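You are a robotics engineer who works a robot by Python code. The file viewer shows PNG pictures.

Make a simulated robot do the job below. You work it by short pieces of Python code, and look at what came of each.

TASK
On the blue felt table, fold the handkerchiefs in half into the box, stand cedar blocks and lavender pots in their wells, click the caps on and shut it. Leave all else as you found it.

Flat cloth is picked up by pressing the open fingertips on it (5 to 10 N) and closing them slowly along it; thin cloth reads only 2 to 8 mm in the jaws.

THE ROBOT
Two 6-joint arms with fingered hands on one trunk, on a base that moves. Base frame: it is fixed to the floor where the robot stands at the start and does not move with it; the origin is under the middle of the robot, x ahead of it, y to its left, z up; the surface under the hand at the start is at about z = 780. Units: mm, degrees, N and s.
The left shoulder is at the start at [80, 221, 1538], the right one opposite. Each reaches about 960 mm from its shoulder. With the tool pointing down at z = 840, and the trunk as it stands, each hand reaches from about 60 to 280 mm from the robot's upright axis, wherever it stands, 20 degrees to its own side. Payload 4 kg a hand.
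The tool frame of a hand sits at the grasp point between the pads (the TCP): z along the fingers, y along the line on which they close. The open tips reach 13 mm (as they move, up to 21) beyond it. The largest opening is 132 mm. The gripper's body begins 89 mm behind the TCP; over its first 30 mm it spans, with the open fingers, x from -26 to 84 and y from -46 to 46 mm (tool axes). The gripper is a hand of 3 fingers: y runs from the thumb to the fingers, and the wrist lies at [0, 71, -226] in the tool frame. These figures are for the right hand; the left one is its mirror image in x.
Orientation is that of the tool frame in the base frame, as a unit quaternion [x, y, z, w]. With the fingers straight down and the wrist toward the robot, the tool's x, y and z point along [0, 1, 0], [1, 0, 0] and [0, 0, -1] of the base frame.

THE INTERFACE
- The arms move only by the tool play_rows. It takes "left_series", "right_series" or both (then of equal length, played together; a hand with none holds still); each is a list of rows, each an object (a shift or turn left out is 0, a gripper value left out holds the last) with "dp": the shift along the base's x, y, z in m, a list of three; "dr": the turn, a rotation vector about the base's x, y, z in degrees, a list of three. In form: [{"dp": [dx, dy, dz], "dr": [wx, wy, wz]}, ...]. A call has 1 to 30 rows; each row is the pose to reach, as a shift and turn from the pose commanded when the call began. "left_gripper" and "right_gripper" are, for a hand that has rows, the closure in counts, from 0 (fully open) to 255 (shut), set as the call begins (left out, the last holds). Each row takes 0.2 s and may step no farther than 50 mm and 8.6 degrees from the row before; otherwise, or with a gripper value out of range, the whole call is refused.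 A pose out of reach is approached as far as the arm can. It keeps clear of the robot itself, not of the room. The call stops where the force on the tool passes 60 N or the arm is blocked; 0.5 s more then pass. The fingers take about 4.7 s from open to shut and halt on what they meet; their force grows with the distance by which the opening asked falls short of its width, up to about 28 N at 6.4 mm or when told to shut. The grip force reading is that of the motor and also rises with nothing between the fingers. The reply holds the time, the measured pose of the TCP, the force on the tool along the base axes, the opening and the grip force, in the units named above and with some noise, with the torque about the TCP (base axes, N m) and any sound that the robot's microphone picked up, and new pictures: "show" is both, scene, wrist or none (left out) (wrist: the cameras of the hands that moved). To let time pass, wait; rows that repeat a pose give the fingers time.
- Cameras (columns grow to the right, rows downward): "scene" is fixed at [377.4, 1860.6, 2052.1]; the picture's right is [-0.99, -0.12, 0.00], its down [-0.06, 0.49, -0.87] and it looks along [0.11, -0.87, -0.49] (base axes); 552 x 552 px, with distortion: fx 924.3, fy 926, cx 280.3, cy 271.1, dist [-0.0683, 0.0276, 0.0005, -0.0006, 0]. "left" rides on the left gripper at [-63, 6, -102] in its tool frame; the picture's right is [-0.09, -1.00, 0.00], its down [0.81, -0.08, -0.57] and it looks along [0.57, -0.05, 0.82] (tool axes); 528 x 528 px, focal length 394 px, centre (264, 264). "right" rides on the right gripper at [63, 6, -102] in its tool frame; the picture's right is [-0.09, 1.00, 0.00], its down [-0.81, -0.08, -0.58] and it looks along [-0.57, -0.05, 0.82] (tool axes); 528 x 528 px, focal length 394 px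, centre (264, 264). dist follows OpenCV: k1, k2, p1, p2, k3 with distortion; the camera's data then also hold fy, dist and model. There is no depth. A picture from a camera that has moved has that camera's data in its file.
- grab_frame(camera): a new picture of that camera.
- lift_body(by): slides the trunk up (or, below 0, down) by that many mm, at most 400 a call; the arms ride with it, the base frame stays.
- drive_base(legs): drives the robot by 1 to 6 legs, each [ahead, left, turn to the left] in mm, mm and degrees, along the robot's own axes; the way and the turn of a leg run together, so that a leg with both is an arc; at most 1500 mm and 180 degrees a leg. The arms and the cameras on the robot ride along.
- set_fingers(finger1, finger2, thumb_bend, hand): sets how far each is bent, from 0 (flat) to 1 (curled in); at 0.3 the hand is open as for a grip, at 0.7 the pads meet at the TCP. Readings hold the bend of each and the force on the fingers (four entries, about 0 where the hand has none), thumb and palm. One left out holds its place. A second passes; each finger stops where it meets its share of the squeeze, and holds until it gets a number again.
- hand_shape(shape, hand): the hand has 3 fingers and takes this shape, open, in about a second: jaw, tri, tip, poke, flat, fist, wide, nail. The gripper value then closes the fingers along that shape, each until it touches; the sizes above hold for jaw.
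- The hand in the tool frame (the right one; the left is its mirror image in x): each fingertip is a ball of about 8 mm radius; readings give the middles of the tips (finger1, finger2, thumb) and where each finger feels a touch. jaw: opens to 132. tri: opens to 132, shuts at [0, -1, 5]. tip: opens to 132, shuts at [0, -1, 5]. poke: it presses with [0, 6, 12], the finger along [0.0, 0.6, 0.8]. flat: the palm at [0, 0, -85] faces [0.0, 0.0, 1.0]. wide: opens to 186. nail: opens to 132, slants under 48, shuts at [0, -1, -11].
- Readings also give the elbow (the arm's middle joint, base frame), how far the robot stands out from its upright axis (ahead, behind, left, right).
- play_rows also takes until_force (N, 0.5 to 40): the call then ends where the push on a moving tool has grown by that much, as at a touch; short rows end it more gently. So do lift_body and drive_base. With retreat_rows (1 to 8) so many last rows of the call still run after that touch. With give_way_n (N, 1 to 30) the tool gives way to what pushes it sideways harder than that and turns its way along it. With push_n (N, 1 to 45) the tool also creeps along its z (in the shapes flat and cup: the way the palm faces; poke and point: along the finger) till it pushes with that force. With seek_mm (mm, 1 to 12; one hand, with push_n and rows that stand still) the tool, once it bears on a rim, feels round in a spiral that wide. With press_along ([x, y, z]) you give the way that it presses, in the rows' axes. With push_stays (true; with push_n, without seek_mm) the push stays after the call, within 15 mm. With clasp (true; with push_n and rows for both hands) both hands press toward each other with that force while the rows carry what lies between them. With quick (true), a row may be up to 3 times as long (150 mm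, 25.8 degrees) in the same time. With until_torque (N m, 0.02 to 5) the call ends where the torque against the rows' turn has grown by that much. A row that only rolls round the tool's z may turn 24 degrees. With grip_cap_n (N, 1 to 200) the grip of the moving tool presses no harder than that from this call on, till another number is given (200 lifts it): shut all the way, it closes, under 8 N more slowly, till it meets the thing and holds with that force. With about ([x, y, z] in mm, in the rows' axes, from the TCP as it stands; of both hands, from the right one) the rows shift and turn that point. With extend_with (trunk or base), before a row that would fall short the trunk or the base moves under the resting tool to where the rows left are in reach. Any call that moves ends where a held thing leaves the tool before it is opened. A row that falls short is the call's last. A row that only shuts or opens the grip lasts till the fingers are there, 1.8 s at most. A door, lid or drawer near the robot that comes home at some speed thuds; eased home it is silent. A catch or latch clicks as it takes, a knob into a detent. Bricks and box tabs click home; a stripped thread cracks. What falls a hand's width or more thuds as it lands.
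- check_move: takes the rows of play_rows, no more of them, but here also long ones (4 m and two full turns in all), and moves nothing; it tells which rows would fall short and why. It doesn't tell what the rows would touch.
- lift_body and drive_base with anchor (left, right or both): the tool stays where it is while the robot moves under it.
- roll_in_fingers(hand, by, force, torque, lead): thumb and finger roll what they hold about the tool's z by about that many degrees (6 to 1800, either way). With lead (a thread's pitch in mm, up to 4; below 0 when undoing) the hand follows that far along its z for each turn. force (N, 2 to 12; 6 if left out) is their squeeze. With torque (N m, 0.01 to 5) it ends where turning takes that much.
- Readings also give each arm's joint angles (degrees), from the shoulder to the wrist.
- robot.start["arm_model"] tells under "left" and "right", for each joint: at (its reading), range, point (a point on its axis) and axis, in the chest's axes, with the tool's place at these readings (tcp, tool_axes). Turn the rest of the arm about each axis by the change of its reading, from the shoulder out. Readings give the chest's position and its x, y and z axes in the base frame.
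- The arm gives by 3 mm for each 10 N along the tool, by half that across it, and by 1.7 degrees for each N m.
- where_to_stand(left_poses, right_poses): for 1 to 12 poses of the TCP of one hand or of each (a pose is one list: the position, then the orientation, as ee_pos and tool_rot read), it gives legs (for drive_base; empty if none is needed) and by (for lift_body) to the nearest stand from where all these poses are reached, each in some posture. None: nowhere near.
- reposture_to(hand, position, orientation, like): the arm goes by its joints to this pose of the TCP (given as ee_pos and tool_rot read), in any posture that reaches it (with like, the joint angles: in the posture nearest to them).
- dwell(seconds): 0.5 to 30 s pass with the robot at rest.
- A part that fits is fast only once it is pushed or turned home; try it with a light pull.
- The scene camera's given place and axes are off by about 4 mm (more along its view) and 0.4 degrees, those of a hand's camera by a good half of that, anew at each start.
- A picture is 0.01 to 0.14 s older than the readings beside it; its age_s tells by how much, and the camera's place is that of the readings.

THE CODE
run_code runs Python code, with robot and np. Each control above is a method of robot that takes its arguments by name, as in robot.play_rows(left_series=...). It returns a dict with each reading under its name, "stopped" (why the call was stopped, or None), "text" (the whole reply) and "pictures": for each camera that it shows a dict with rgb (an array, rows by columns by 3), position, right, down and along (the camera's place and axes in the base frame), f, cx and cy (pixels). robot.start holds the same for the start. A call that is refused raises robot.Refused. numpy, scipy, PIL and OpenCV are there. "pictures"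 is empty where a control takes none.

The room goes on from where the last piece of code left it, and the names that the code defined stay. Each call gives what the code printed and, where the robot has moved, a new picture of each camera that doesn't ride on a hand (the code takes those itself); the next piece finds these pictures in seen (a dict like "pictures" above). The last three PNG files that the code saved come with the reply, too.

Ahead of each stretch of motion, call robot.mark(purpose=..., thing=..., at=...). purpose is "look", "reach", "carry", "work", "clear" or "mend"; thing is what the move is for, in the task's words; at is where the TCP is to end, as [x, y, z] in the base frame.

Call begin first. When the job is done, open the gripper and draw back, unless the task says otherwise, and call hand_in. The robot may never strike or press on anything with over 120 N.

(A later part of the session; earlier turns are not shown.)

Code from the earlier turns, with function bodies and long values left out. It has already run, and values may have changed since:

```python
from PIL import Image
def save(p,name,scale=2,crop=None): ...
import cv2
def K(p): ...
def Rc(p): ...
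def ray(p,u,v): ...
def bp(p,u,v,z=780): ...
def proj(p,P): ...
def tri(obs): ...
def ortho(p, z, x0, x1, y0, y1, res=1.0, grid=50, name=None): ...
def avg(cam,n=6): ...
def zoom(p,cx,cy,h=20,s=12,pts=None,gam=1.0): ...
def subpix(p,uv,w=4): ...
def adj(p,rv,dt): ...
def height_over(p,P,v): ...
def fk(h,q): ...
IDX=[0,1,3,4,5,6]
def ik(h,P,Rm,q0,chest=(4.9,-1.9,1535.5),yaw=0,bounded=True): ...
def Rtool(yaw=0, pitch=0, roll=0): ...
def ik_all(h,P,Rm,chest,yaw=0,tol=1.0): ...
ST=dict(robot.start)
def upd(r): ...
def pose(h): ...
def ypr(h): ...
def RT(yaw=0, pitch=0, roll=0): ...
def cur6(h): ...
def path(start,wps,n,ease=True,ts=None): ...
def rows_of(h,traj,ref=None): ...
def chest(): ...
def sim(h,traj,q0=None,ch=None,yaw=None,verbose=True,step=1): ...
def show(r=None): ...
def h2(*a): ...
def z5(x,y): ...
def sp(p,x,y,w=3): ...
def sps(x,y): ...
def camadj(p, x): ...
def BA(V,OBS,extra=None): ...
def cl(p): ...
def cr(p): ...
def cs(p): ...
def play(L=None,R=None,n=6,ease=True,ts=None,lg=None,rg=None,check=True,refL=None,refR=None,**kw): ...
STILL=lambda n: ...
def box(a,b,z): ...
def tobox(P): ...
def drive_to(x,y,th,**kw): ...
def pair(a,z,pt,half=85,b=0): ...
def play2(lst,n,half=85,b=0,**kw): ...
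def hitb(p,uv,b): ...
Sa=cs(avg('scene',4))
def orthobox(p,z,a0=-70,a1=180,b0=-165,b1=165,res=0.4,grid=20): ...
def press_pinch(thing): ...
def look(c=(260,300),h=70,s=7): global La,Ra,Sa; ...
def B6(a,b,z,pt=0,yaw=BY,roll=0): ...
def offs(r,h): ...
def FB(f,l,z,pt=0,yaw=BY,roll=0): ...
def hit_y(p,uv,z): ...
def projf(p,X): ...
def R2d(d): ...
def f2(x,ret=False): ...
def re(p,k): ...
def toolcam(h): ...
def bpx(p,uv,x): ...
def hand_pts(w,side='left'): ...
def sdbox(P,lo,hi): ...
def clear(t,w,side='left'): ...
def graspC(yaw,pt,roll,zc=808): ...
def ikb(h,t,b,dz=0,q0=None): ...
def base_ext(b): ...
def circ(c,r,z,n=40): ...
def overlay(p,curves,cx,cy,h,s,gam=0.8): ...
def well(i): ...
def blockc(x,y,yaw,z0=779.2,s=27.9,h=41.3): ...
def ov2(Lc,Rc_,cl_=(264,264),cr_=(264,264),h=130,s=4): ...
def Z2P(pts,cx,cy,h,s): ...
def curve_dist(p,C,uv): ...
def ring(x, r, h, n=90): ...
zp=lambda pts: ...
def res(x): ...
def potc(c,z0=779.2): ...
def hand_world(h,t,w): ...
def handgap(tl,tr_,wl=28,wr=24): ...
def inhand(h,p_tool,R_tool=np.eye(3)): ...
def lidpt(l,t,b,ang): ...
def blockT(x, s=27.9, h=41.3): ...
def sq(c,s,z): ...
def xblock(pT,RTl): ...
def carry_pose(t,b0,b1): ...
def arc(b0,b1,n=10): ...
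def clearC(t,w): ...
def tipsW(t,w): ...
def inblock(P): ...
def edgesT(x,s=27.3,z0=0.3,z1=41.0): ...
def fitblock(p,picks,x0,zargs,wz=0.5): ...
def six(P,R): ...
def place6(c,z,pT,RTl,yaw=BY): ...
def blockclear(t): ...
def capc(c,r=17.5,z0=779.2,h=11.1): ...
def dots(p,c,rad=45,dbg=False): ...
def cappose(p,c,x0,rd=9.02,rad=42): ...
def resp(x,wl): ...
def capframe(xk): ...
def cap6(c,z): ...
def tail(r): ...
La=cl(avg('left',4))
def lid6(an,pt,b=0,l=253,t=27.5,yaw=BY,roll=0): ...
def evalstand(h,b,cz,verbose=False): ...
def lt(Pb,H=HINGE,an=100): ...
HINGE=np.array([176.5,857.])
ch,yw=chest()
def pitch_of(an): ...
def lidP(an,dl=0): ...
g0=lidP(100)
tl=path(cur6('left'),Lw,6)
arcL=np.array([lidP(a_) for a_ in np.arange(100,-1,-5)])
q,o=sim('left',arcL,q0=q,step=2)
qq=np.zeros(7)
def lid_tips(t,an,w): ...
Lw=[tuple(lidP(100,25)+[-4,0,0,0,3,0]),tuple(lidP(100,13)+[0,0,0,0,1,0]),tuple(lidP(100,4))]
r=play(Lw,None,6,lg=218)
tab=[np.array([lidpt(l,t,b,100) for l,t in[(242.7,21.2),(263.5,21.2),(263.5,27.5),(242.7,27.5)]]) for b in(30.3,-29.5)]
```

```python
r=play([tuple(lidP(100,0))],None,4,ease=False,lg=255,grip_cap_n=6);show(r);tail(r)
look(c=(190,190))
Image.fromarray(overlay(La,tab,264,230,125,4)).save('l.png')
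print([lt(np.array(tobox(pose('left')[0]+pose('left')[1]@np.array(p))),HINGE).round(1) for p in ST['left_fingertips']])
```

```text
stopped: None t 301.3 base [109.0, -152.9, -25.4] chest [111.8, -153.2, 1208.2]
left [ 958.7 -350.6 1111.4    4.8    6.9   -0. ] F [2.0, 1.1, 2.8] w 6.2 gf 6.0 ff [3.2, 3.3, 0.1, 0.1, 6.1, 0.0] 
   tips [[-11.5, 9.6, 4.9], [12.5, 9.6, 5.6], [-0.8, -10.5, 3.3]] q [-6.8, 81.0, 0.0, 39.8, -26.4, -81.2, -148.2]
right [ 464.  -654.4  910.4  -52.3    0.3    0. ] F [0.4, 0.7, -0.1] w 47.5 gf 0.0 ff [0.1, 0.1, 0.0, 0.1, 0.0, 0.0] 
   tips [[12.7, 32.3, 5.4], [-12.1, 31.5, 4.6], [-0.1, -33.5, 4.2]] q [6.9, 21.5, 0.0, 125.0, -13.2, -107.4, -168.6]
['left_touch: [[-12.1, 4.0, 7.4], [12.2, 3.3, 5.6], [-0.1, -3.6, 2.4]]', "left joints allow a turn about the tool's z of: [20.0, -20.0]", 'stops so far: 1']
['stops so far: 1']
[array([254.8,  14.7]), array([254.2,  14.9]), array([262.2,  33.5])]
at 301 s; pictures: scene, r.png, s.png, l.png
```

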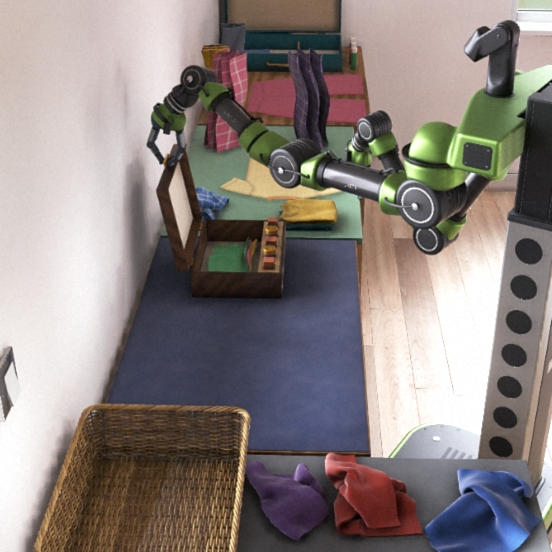

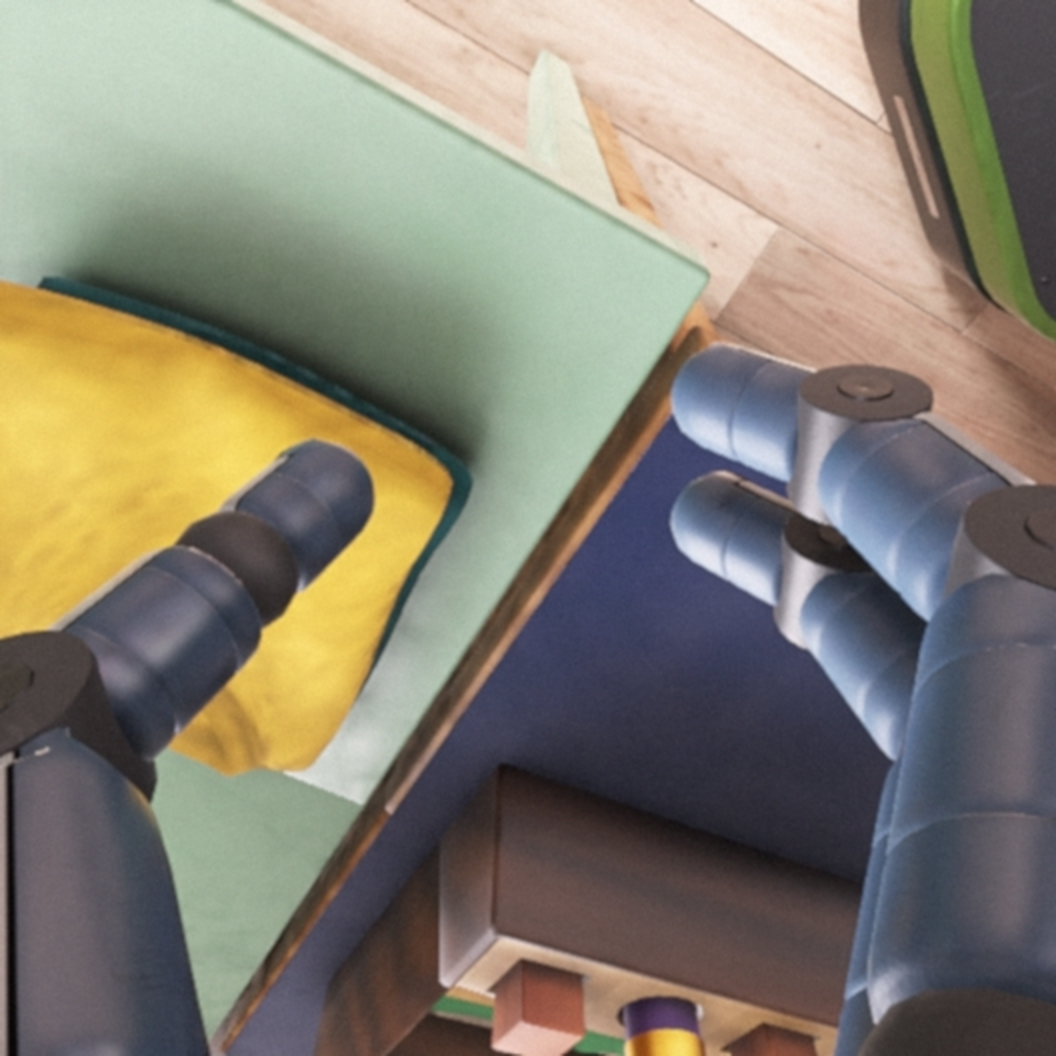

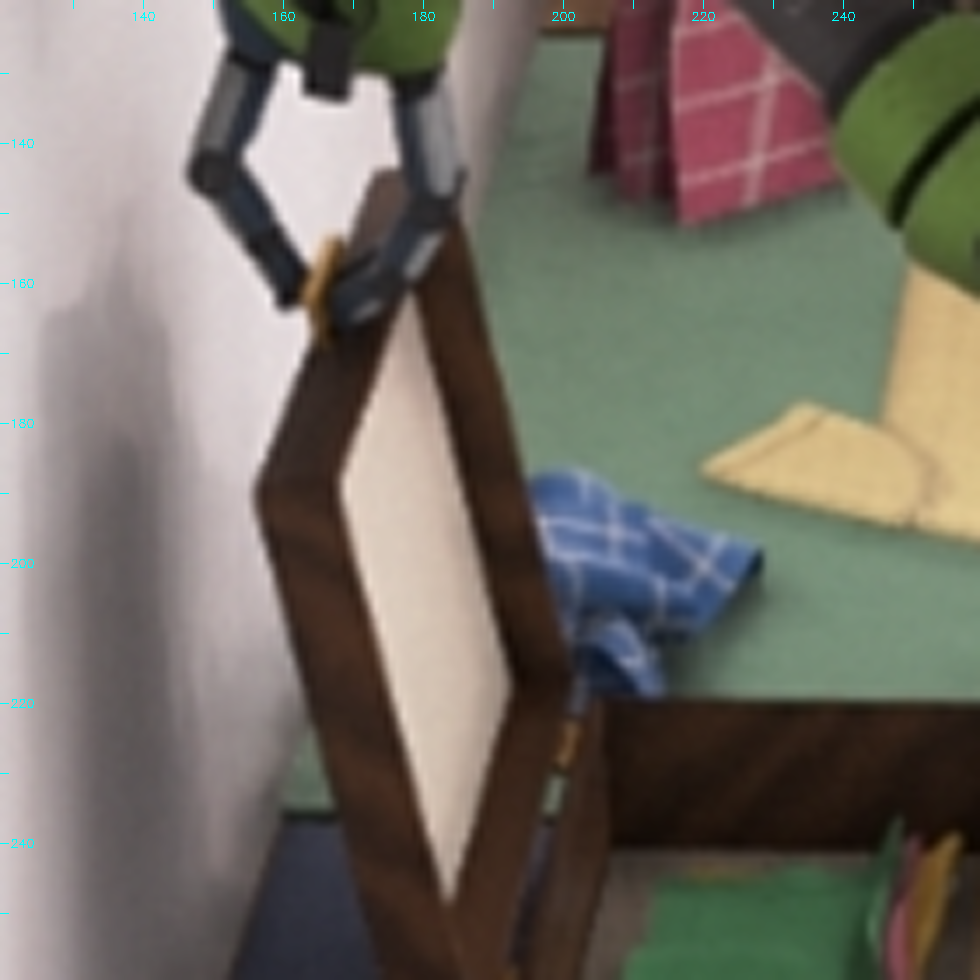

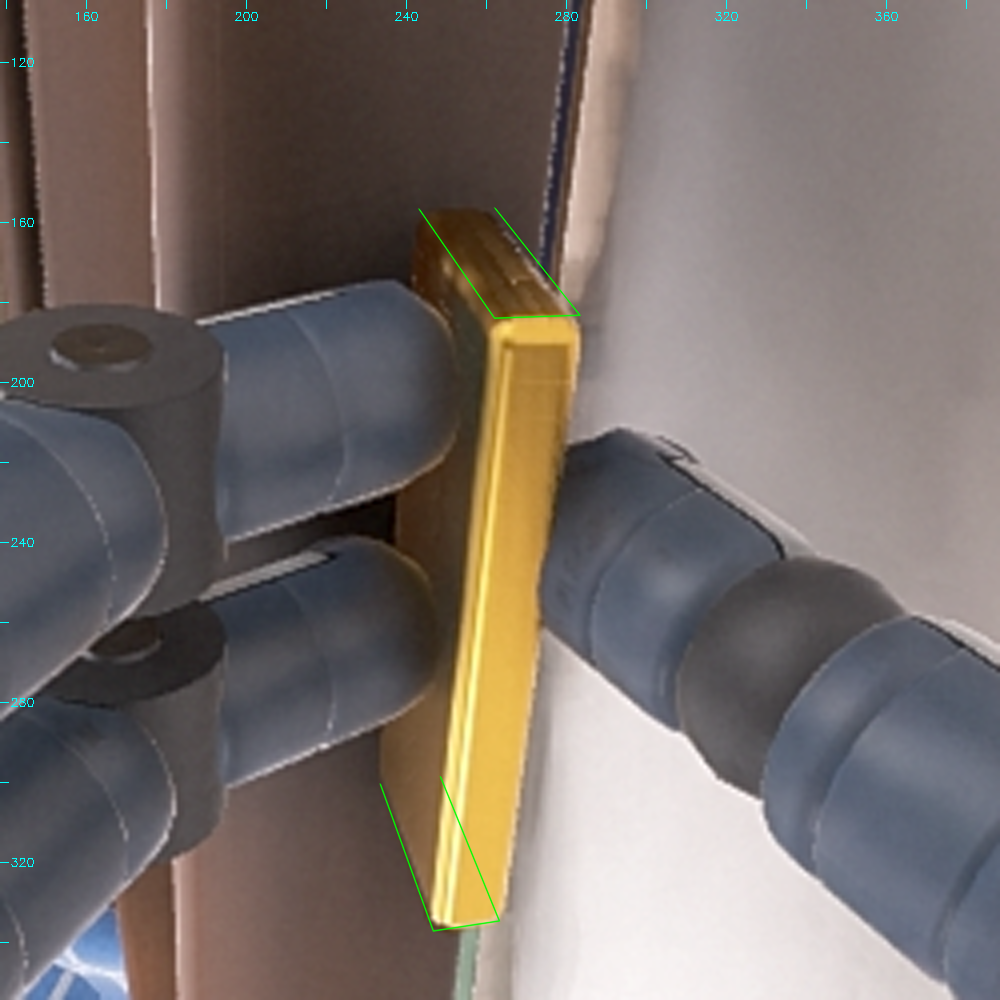

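```python
def lidrows(a0,angs): return rows_of('left',np.array([lidP(a_) for a_ in angs]),ref=lidP(a0))
robot.mark(purpose='work',thing="the box's lid",at=[float(x) for x in lidP(0)[:3]])
A1=[98.5,95.5,91.5,87,82,77,72,67,62,57.5,54]
r=upd(robot.play_rows(left_series=lidrows(100,A1)));show(r);tail(r);print(lidP(54).round(1))
F=np.array(ST['left_ft_force'])
if r['stopped'] is None and np.linalg.norm(F)<9 and 3<ST['left_gripper_width']<11 and ST['left_gripper_force']>3:
    A2=[51,46.5,41.5,36.5,31.5,26.5,22,17.5,13.5,10,7,5]
    r=upd(robot.play_rows(left_series=lidrows(54,A2)));show(r);tail(r);print(lidP(5).round(1))
look(c=(250,250))
```

```text
stopped: None t 304.0 base [109.0, -152.9, -25.4] chest [110.5, -153.5, 1208.1]
left [ 757.2 -367.4 1082.3    4.5   35.4    0.3] F [-0.8, 0.1, 1.4] w 5.7 gf 6.1 ff [2.7, 3.0, 0.0, 0.0, 5.5, 0.1] 
   tips [[-11.5, 9.6, 4.9], [12.5, 9.6, 5.6], [0.4, -10.2, 3.6]] q [-27.9, 42.0, 0.0, 106.5, -55.4, -87.0, -153.6]
right [ 463.6 -654.9  910.4  -52.3    0.1    0.1] F [0.1, 0.5, 0.0] w 47.5 gf 0.0 ff [0.0, 0.0, 0.0, 0.0, 0.0, 0.0] 
   tips [[12.7, 32.3, 5.4], [-12.1, 31.5, 4.6], [-0.1, -33.5, 4.2]] q [6.9, 21.6, 0.0, 124.8, -13.2, -107.3, -168.6]
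['left_touch: [[-11.5, 4.8, 4.6], [10.7, 4.3, 5.3], [0.1, -3.5, 3.7]]', "left joints allow a turn about the tool's z of: [20.0, -60.0]", 'stops so far: 1']
['stops so far: 1']
[ 758.8 -367.7 1081.5    4.7   35.5    0. ]
stopped: None t 307.0 base [109.0, -152.9, -25.4] chest [110.6, -153.6, 1208.0]
left [ 635.9 -377.3  904.9    3.8   66.     0.8] F [2.4, -1.6, -1.9] w 3.0 gf 6.1 ff [3.5, 3.5, 0.0, 0.0, 5.7, 0.0] 
   tips [[-12.5, 11.5, 5.5], [11.7, 11.4, 5.8], [0.2, -9.0, 3.5]] q [-47.5, 8.6, 0.0, 102.8, -101.1, -72.8, -108.2]
right [ 464.  -655.2  910.1  -52.3    0.1    0.1] F [0.2, 0.8, -0.2] w 47.5 gf 0.1 ff [0.0, 0.1, 0.1, 0.0, 0.0, 0.0] 
   tips [[12.7, 32.3, 5.4], [-12.1, 31.5, 4.6], [-0.1, -33.5, 4.2]] q [6.8, 21.6, 0.0, 124.7, -13.2, -107.3, -168.6]
['left_touch: [[-12.3, 4.3, 4.0], [10.3, 4.8, 3.5], [-0.6, -3.0, 5.5]]', "left joints allow a turn about the tool's z of: [50.0, -70.0]", 'stops so far: 1']
['stops so far: 1']
[ 637.7 -377.6  905.2    4.7   65.9    0. ]
at 307 s; pictures: scene, l.png, r.png, s.png
```

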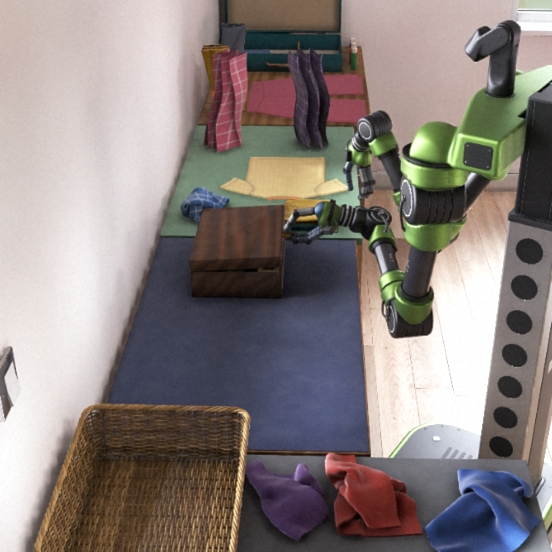

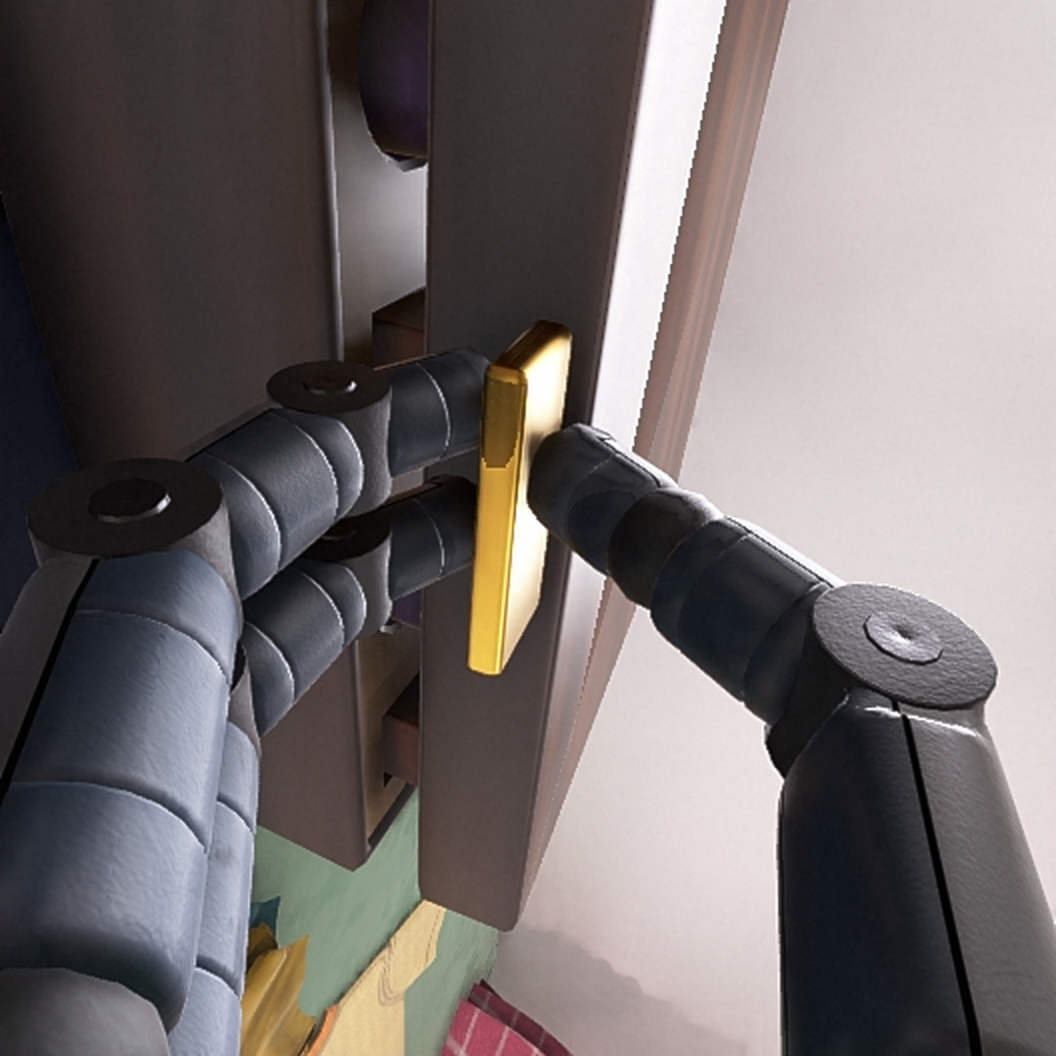

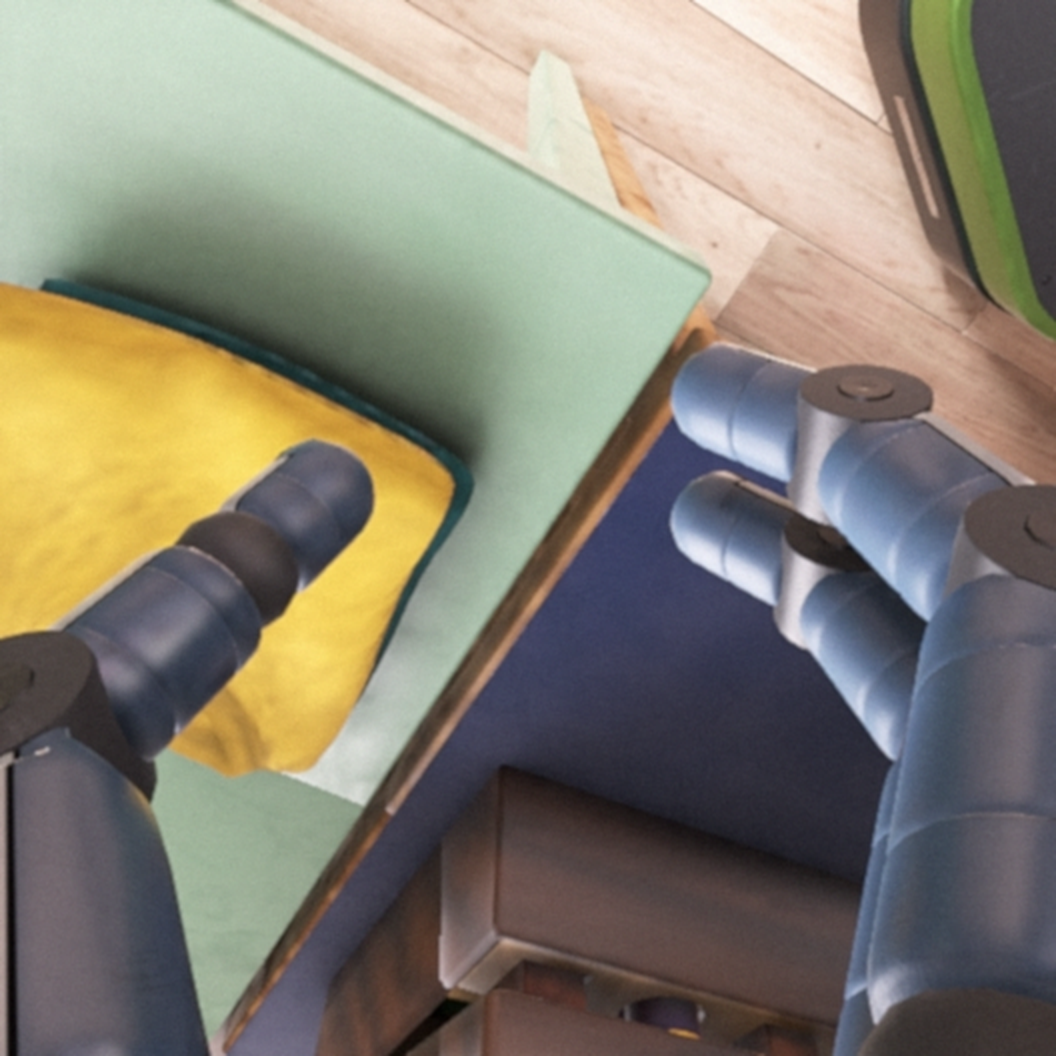

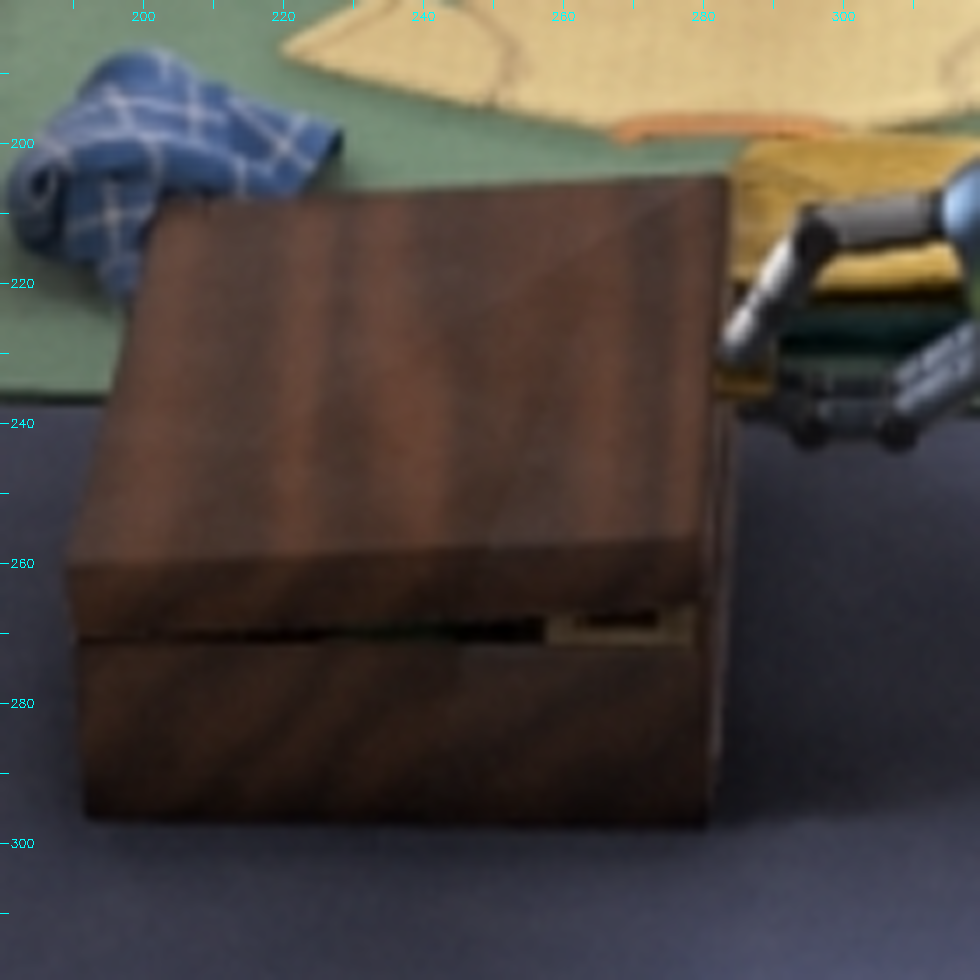

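```python
r=upd(robot.play_rows(left_series=lidrows(5,[4,3,2,1.2,0.5,-0.2,-0.9,-1.5]),until_force=6));show(r);tail(r);print(lidP(0).round(1))
look(c=(250,250))
```

```text
stopped: stopped in row 8 (left hand): the force on the tool changed by as much as was asked; the commanded pose now lies on the row's line, as far along as the tool got t 309.2 base [109.0, -152.9, -25.4] chest [109.9, -153.2, 1207.9]
left [ 632.1 -377.7  883.3    3.9   70.     0.6] F [0.3, 0.7, 1.0] w 4.9 gf 6.2 ff [2.7, 3.0, 0.0, 0.0, 7.1, 0.0] 
   tips [[-12.0, 10.4, 4.6], [12.4, 9.0, 5.1], [-0.6, -11.6, 3.1]] q [-48.1, 7.4, 0.0, 98.0, -106.9, -74.0, -101.0]
right [ 463.8 -655.   910.1  -52.3    0.1    0.1] F [0.2, 0.5, -0.1] w 47.5 gf 0.0 ff [0.0, 0.0, 0.0, 0.0, 0.0, 0.0] 
   tips [[12.7, 32.3, 5.4], [-12.1, 31.5, 4.6], [-0.1, -33.5, 4.2]] q [6.8, 21.6, 0.0, 124.6, -13.3, -107.2, -168.5]
['left_touch: [[-11.7, 3.2, 4.1], [10.7, 3.9, 2.6], [-0.4, -5.0, 6.4]]', "left joints allow a turn about the tool's z of: [50.0, -70.0]", 'stops so far: 1', "stopped in row 8 (left hand): the force on the tool changed by as much as was asked; the commanded pose now lies on the row's line, as far along as the tool got"]
['stops so far: 1', "stopped in row 8 (left hand): the force on the tool changed by as much as was asked; the commanded pose now lies on the row's line, as far along as the tool got"]
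[ 634.7 -377.8  883.     4.7   69.     0. ]
at 309 s; pictures: scene, l.png, r.png, s.png
```

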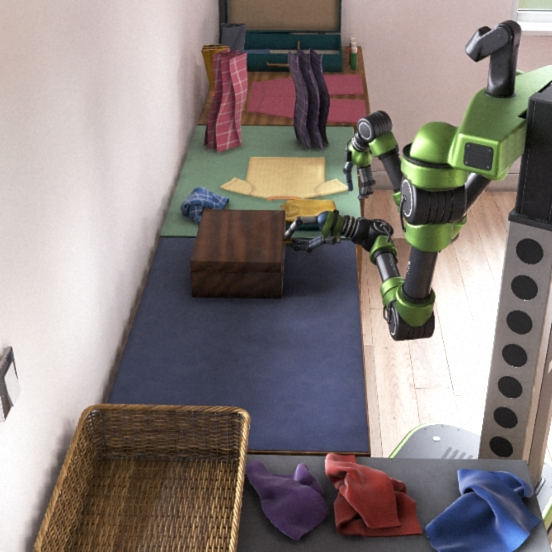

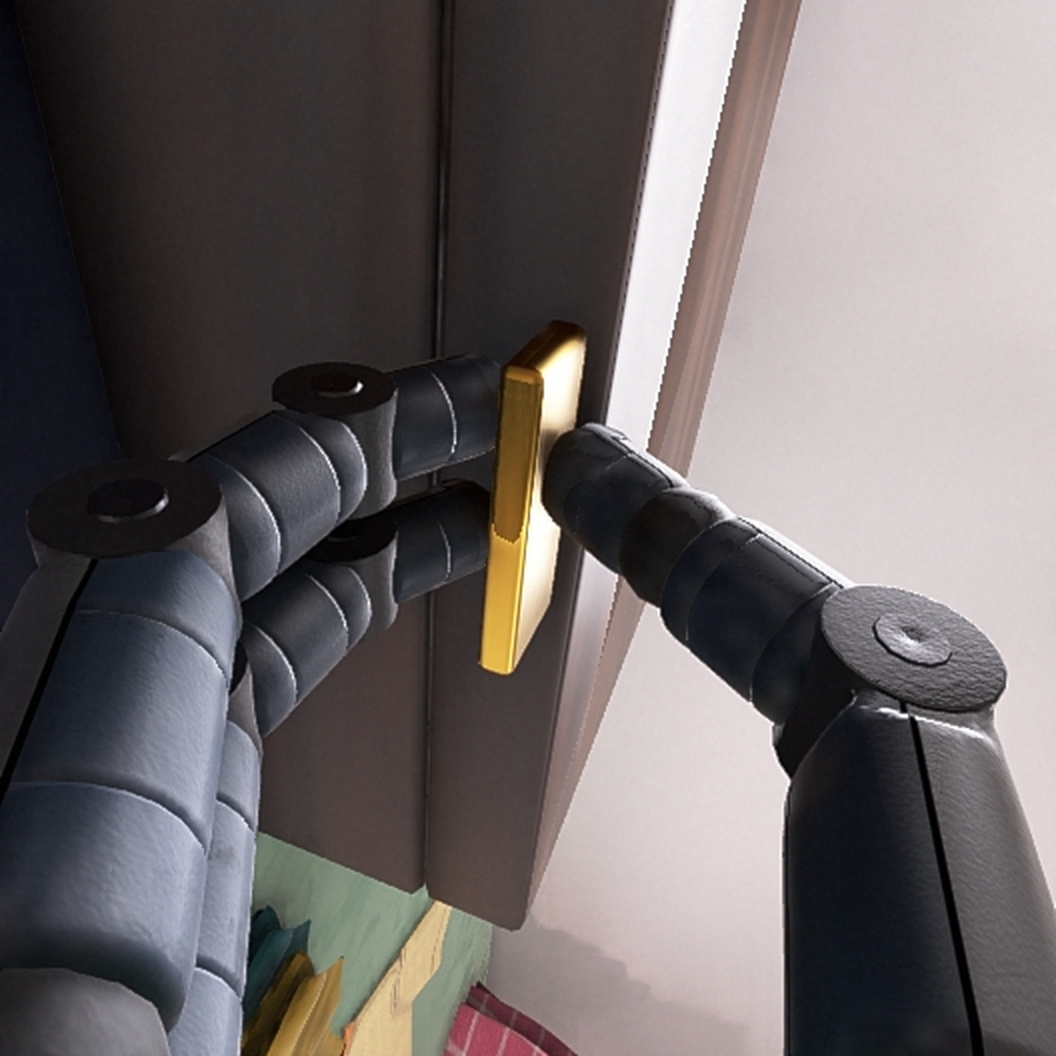

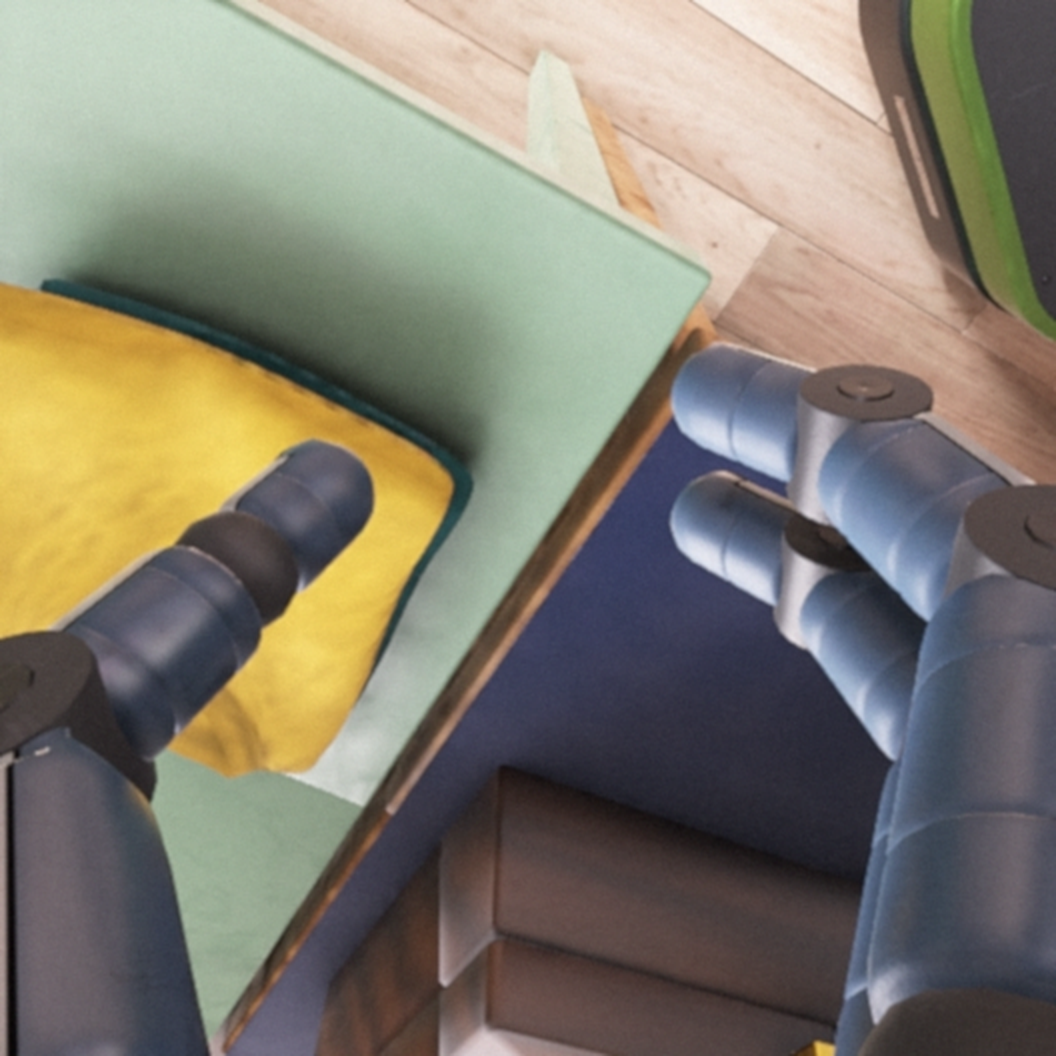

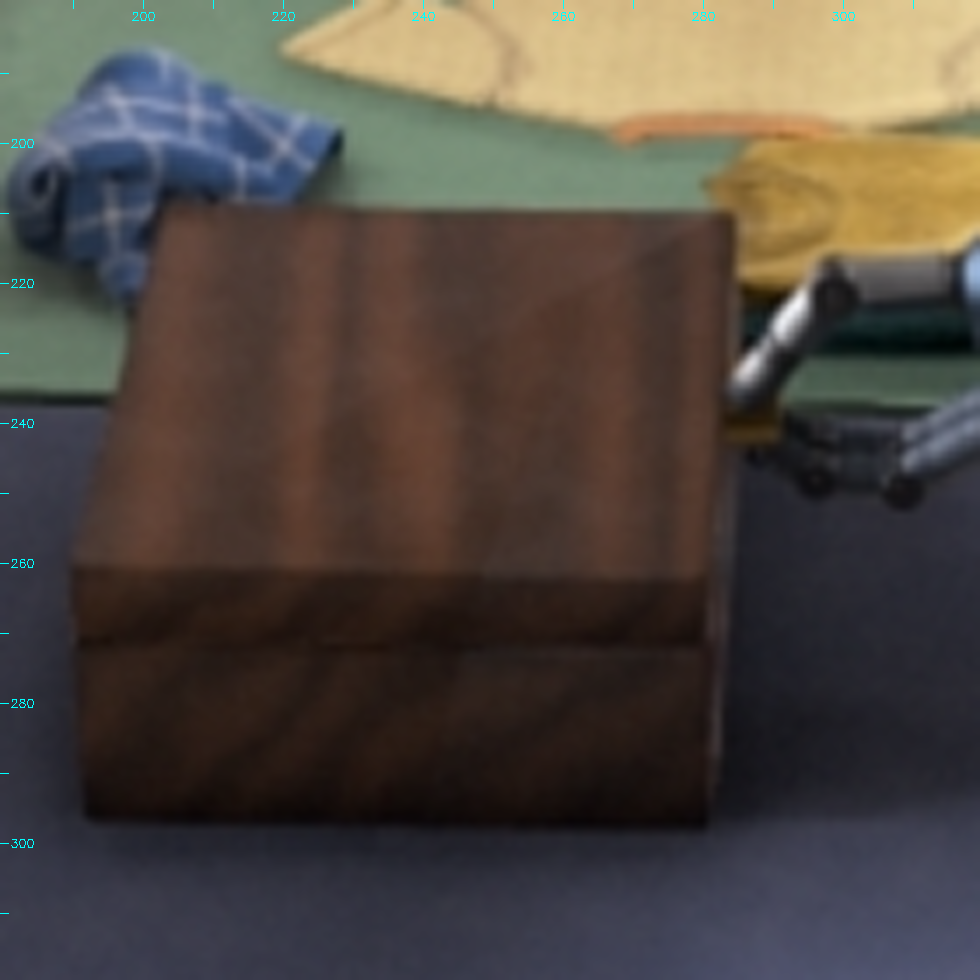

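```python
c=cur6('left')
Lw=[tuple(c+[-8,0,0,0,0,0]),tuple(c+[-45,5,8,0,-3,0]),(535,-345,945,2,52,0)]
tl=path(c,Lw,8,ts=[0,2,4,8]);sim('left',tl);print([round(handgap(t,cur6('right'),60,48)) for t in tl])
t=robot.check_move(left_series=rows_of('left',tl))['text'];print(t);assert 'short' not in t
robot.mark(purpose='clear',thing="the box's lid",at=[535.,-345.,945.])
r=upd(robot.play_rows(left_series=STILL(1),left_gripper=222));show(r)
r=play(Lw,None,8,ts=[0,2,4,8],lg=120);show(r);tail(r)
look(c=(250,250))
Image.fromarray(zoom(Sa,276,276,276,2)).save('s.png')
```

```text
left
[[ 631 -378  883    4   70    1  -48    8   97 -107  -74 -101    0]
 [ 626 -378  883    4   70    1  -49    8   98 -107  -74 -101    0]
 [ 612 -377  885    4   69    1  -50    7   99 -106  -76 -103    0]
 [ 587 -373  891    4   67    1  -54    6  103 -104  -79 -107    0]
 [ 569 -367  901    4   64    1  -56    6  108 -101  -80 -112    0]
 [ 554 -360  916    3   60    0  -57    6  113  -97  -82 -118    0]
 [ 542 -352  931    3   56    0  -58    6  119  -92  -84 -124    0]
 [ 535 -345  945    2   52    0  -58    7  123  -89  -86 -130    0]]
[143, 144, 148, 159, 169, 175, 171, 168]
every row is in reach
left fingertips at the last pose, as now bent (base frame): [[535.0, -333.0, 933.0], [536.0, -357.0, 934.0], [547.0, -344.0, 950.0]]
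stopped: None t 311.3 base [109.0, -152.9, -25.4] chest [110.5, -153.1, 1208.1]
left [ 634.5 -377.5  882.     4.1   69.8    0.5] F [2.3, 1.1, -0.3] w 17.3 gf 0.1 ff [0.1, 0.0, 0.0, 0.0, 0.1, 0.0] 
   tips [[-12.0, 15.8, 4.9], [11.9, 17.0, 5.2], [-1.0, -17.4, 3.3]] q [-47.8, 7.4, 0.0, 97.8, -106.7, -73.8, -100.9]
right [ 463.9 -654.9  910.3  -52.3    0.1    0.1] F [0.4, 0.2, -0.2] w 47.5 gf 0.0 ff [0.1, 0.0, 0.0, 0.0, 0.0, 0.1] 
   tips [[12.7, 32.3, 5.4], [-12.1, 31.5, 4.6], [-0.1, -33.5, 4.2]] q [6.8, 21.6, 0.0, 124.7, -13.3, -107.3, -168.6]
['left_mean force: [1.52, 1.11, 0.09]', 'right_mean force: [0.39, 0.4, -0.01]', "left joints allow a turn about the tool's z of: [50.0, -70.0]", 'stops so far: 1']
stopped: None t 313.4 base [109.0, -152.9, -25.4] chest [110.3, -153.0, 1208.0]
left [ 534.6 -344.8  945.2    1.8   52.     0.2] F [1.9, 1.4, -0.7] w 69.1 gf 0.1 ff [0.0, 0.0, 0.0, 0.1, 0.0, 0.0] 
   tips [[-12.6, 42.1, 5.8], [12.8, 41.4, 5.2], [0.9, -43.5, 4.5]] q [-58.8, 6.3, 0.0, 123.4, -89.3, -85.9, -129.8]
right [ 464.  -654.9  910.3  -52.3    0.1    0.1] F [0.3, 0.4, -0.2] w 47.5 gf 0.0 ff [0.1, 0.1, 0.1, 0.0, 0.0, 0.0] 
   tips [[12.7, 32.3, 5.4], [-12.1, 31.5, 4.6], [-0.1, -33.5, 4.2]] q [6.8, 21.6, 0.0, 124.7, -13.3, -107.2, -168.5]
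["left joints allow a turn about the tool's z of: [40.0, -50.0]", 'stops so far: 1']
['stops so far: 1']
at 313 s; pictures: scene, l.png, r.png, s.png
```

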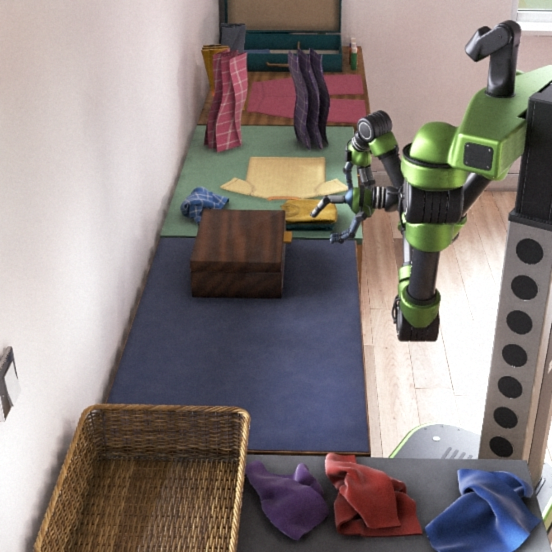

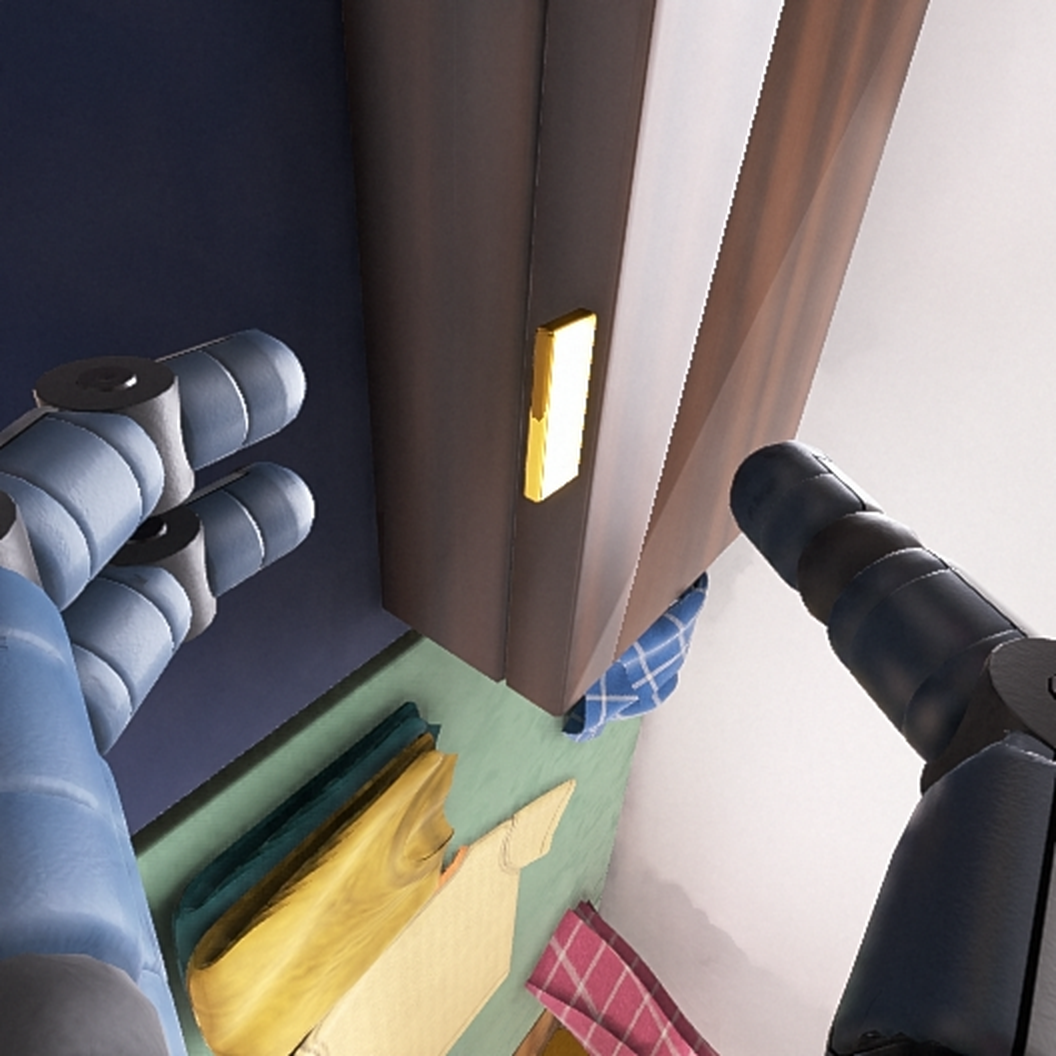

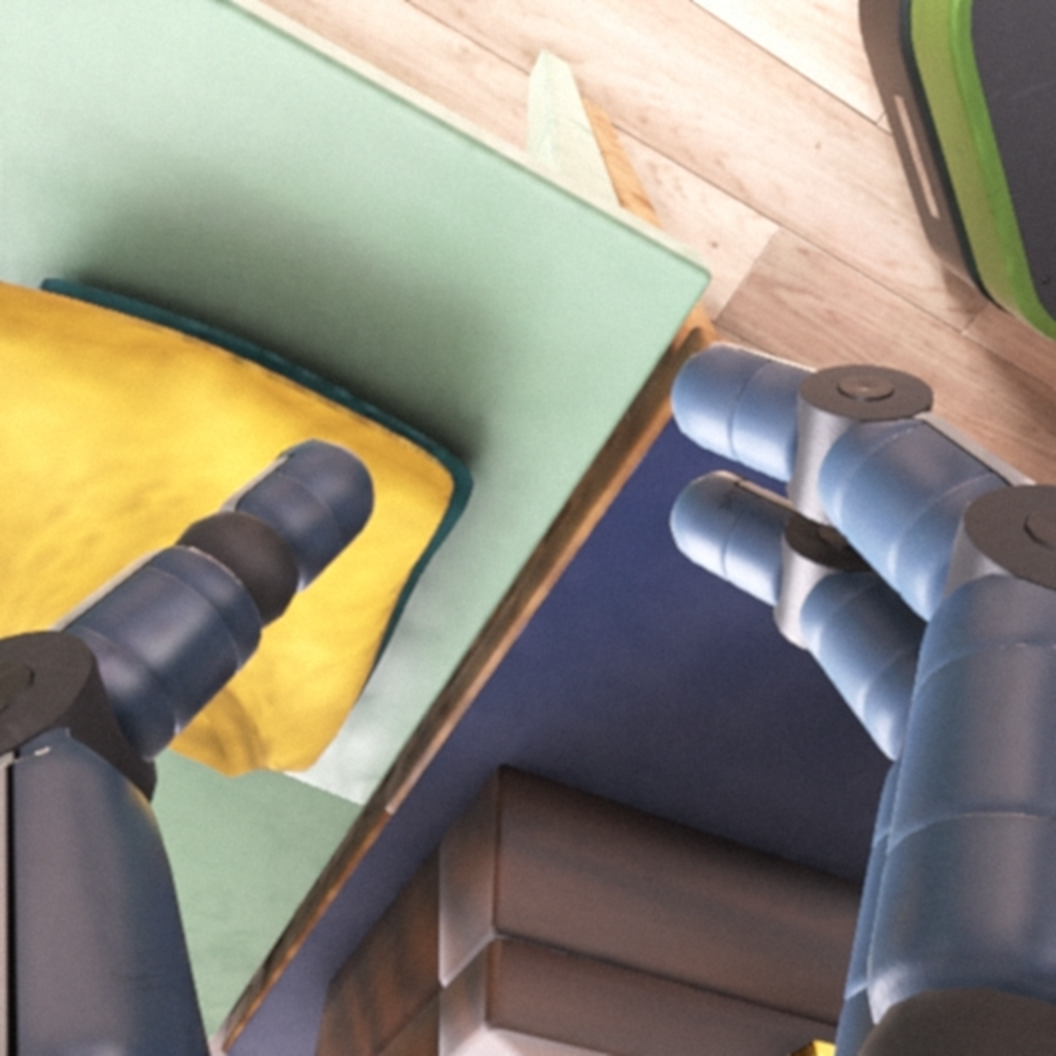

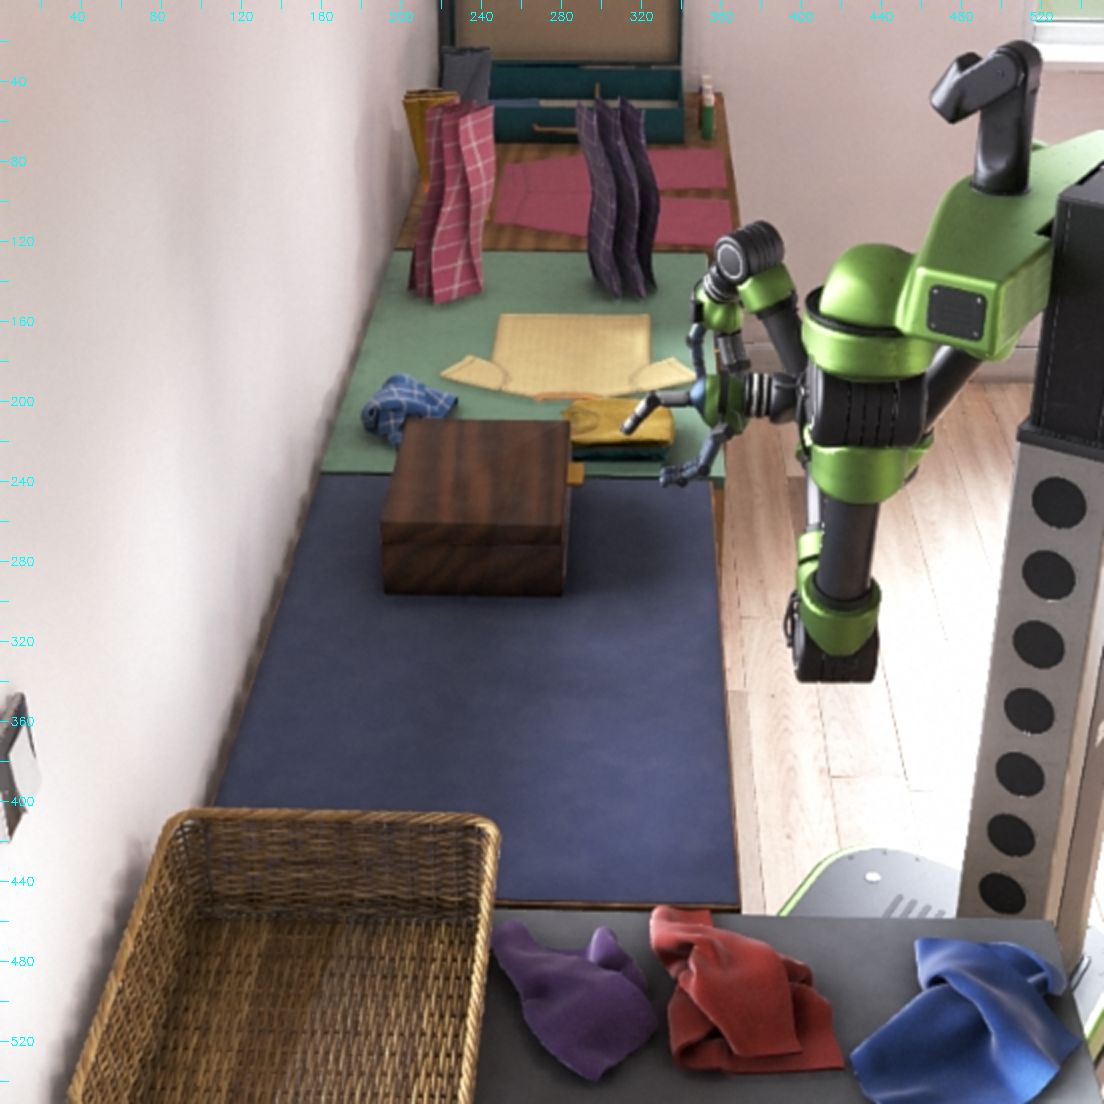

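```python
s0=robot.start['pictures']['scene']['rgb'];s1=Sa['rgb']
d=np.abs(cv2.GaussianBlur(s0.astype(np.float32),(0,0),1)-cv2.GaussianBlur(s1.astype(np.float32),(0,0),1)).max(2)
Image.fromarray(np.hstack([s0,s1,np.repeat(np.clip(d*4,0,255).astype(np.uint8)[...,None],3,2)])).save('cmp.png')
```

```text
at 313 s; pictures: cmp.png
```

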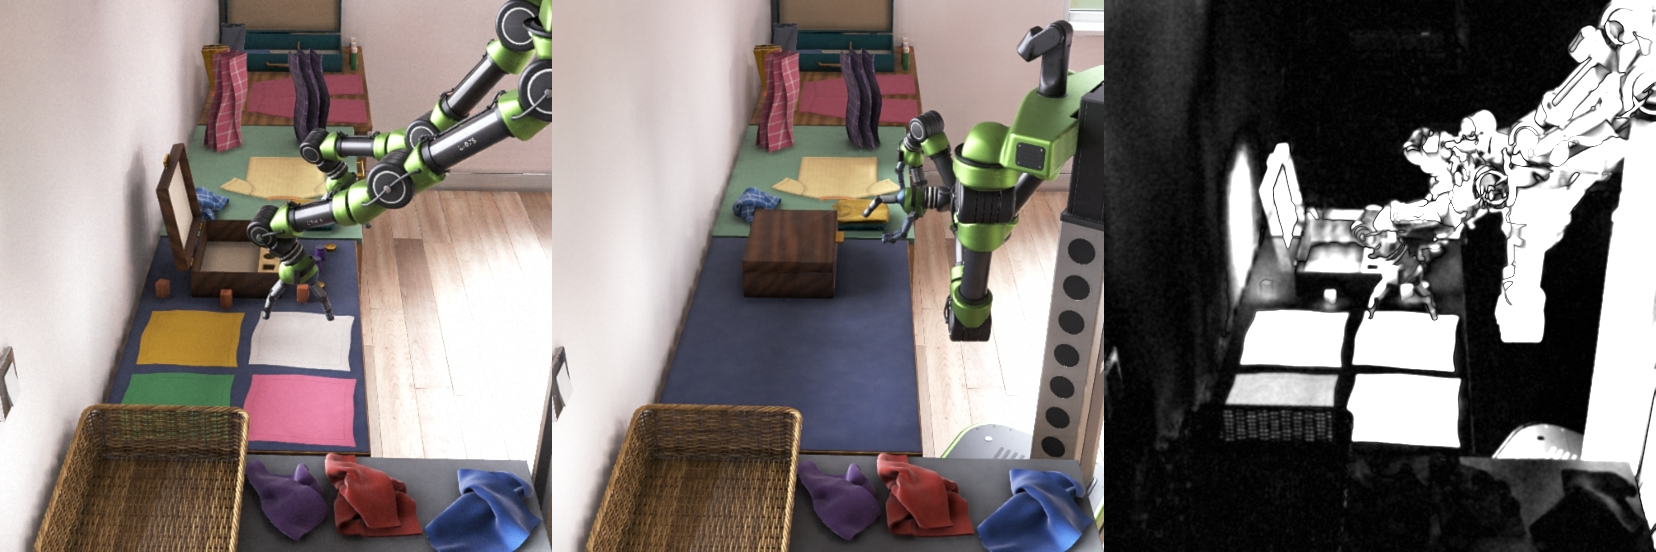

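Request:
hand_in()

```text
Handed in.
```

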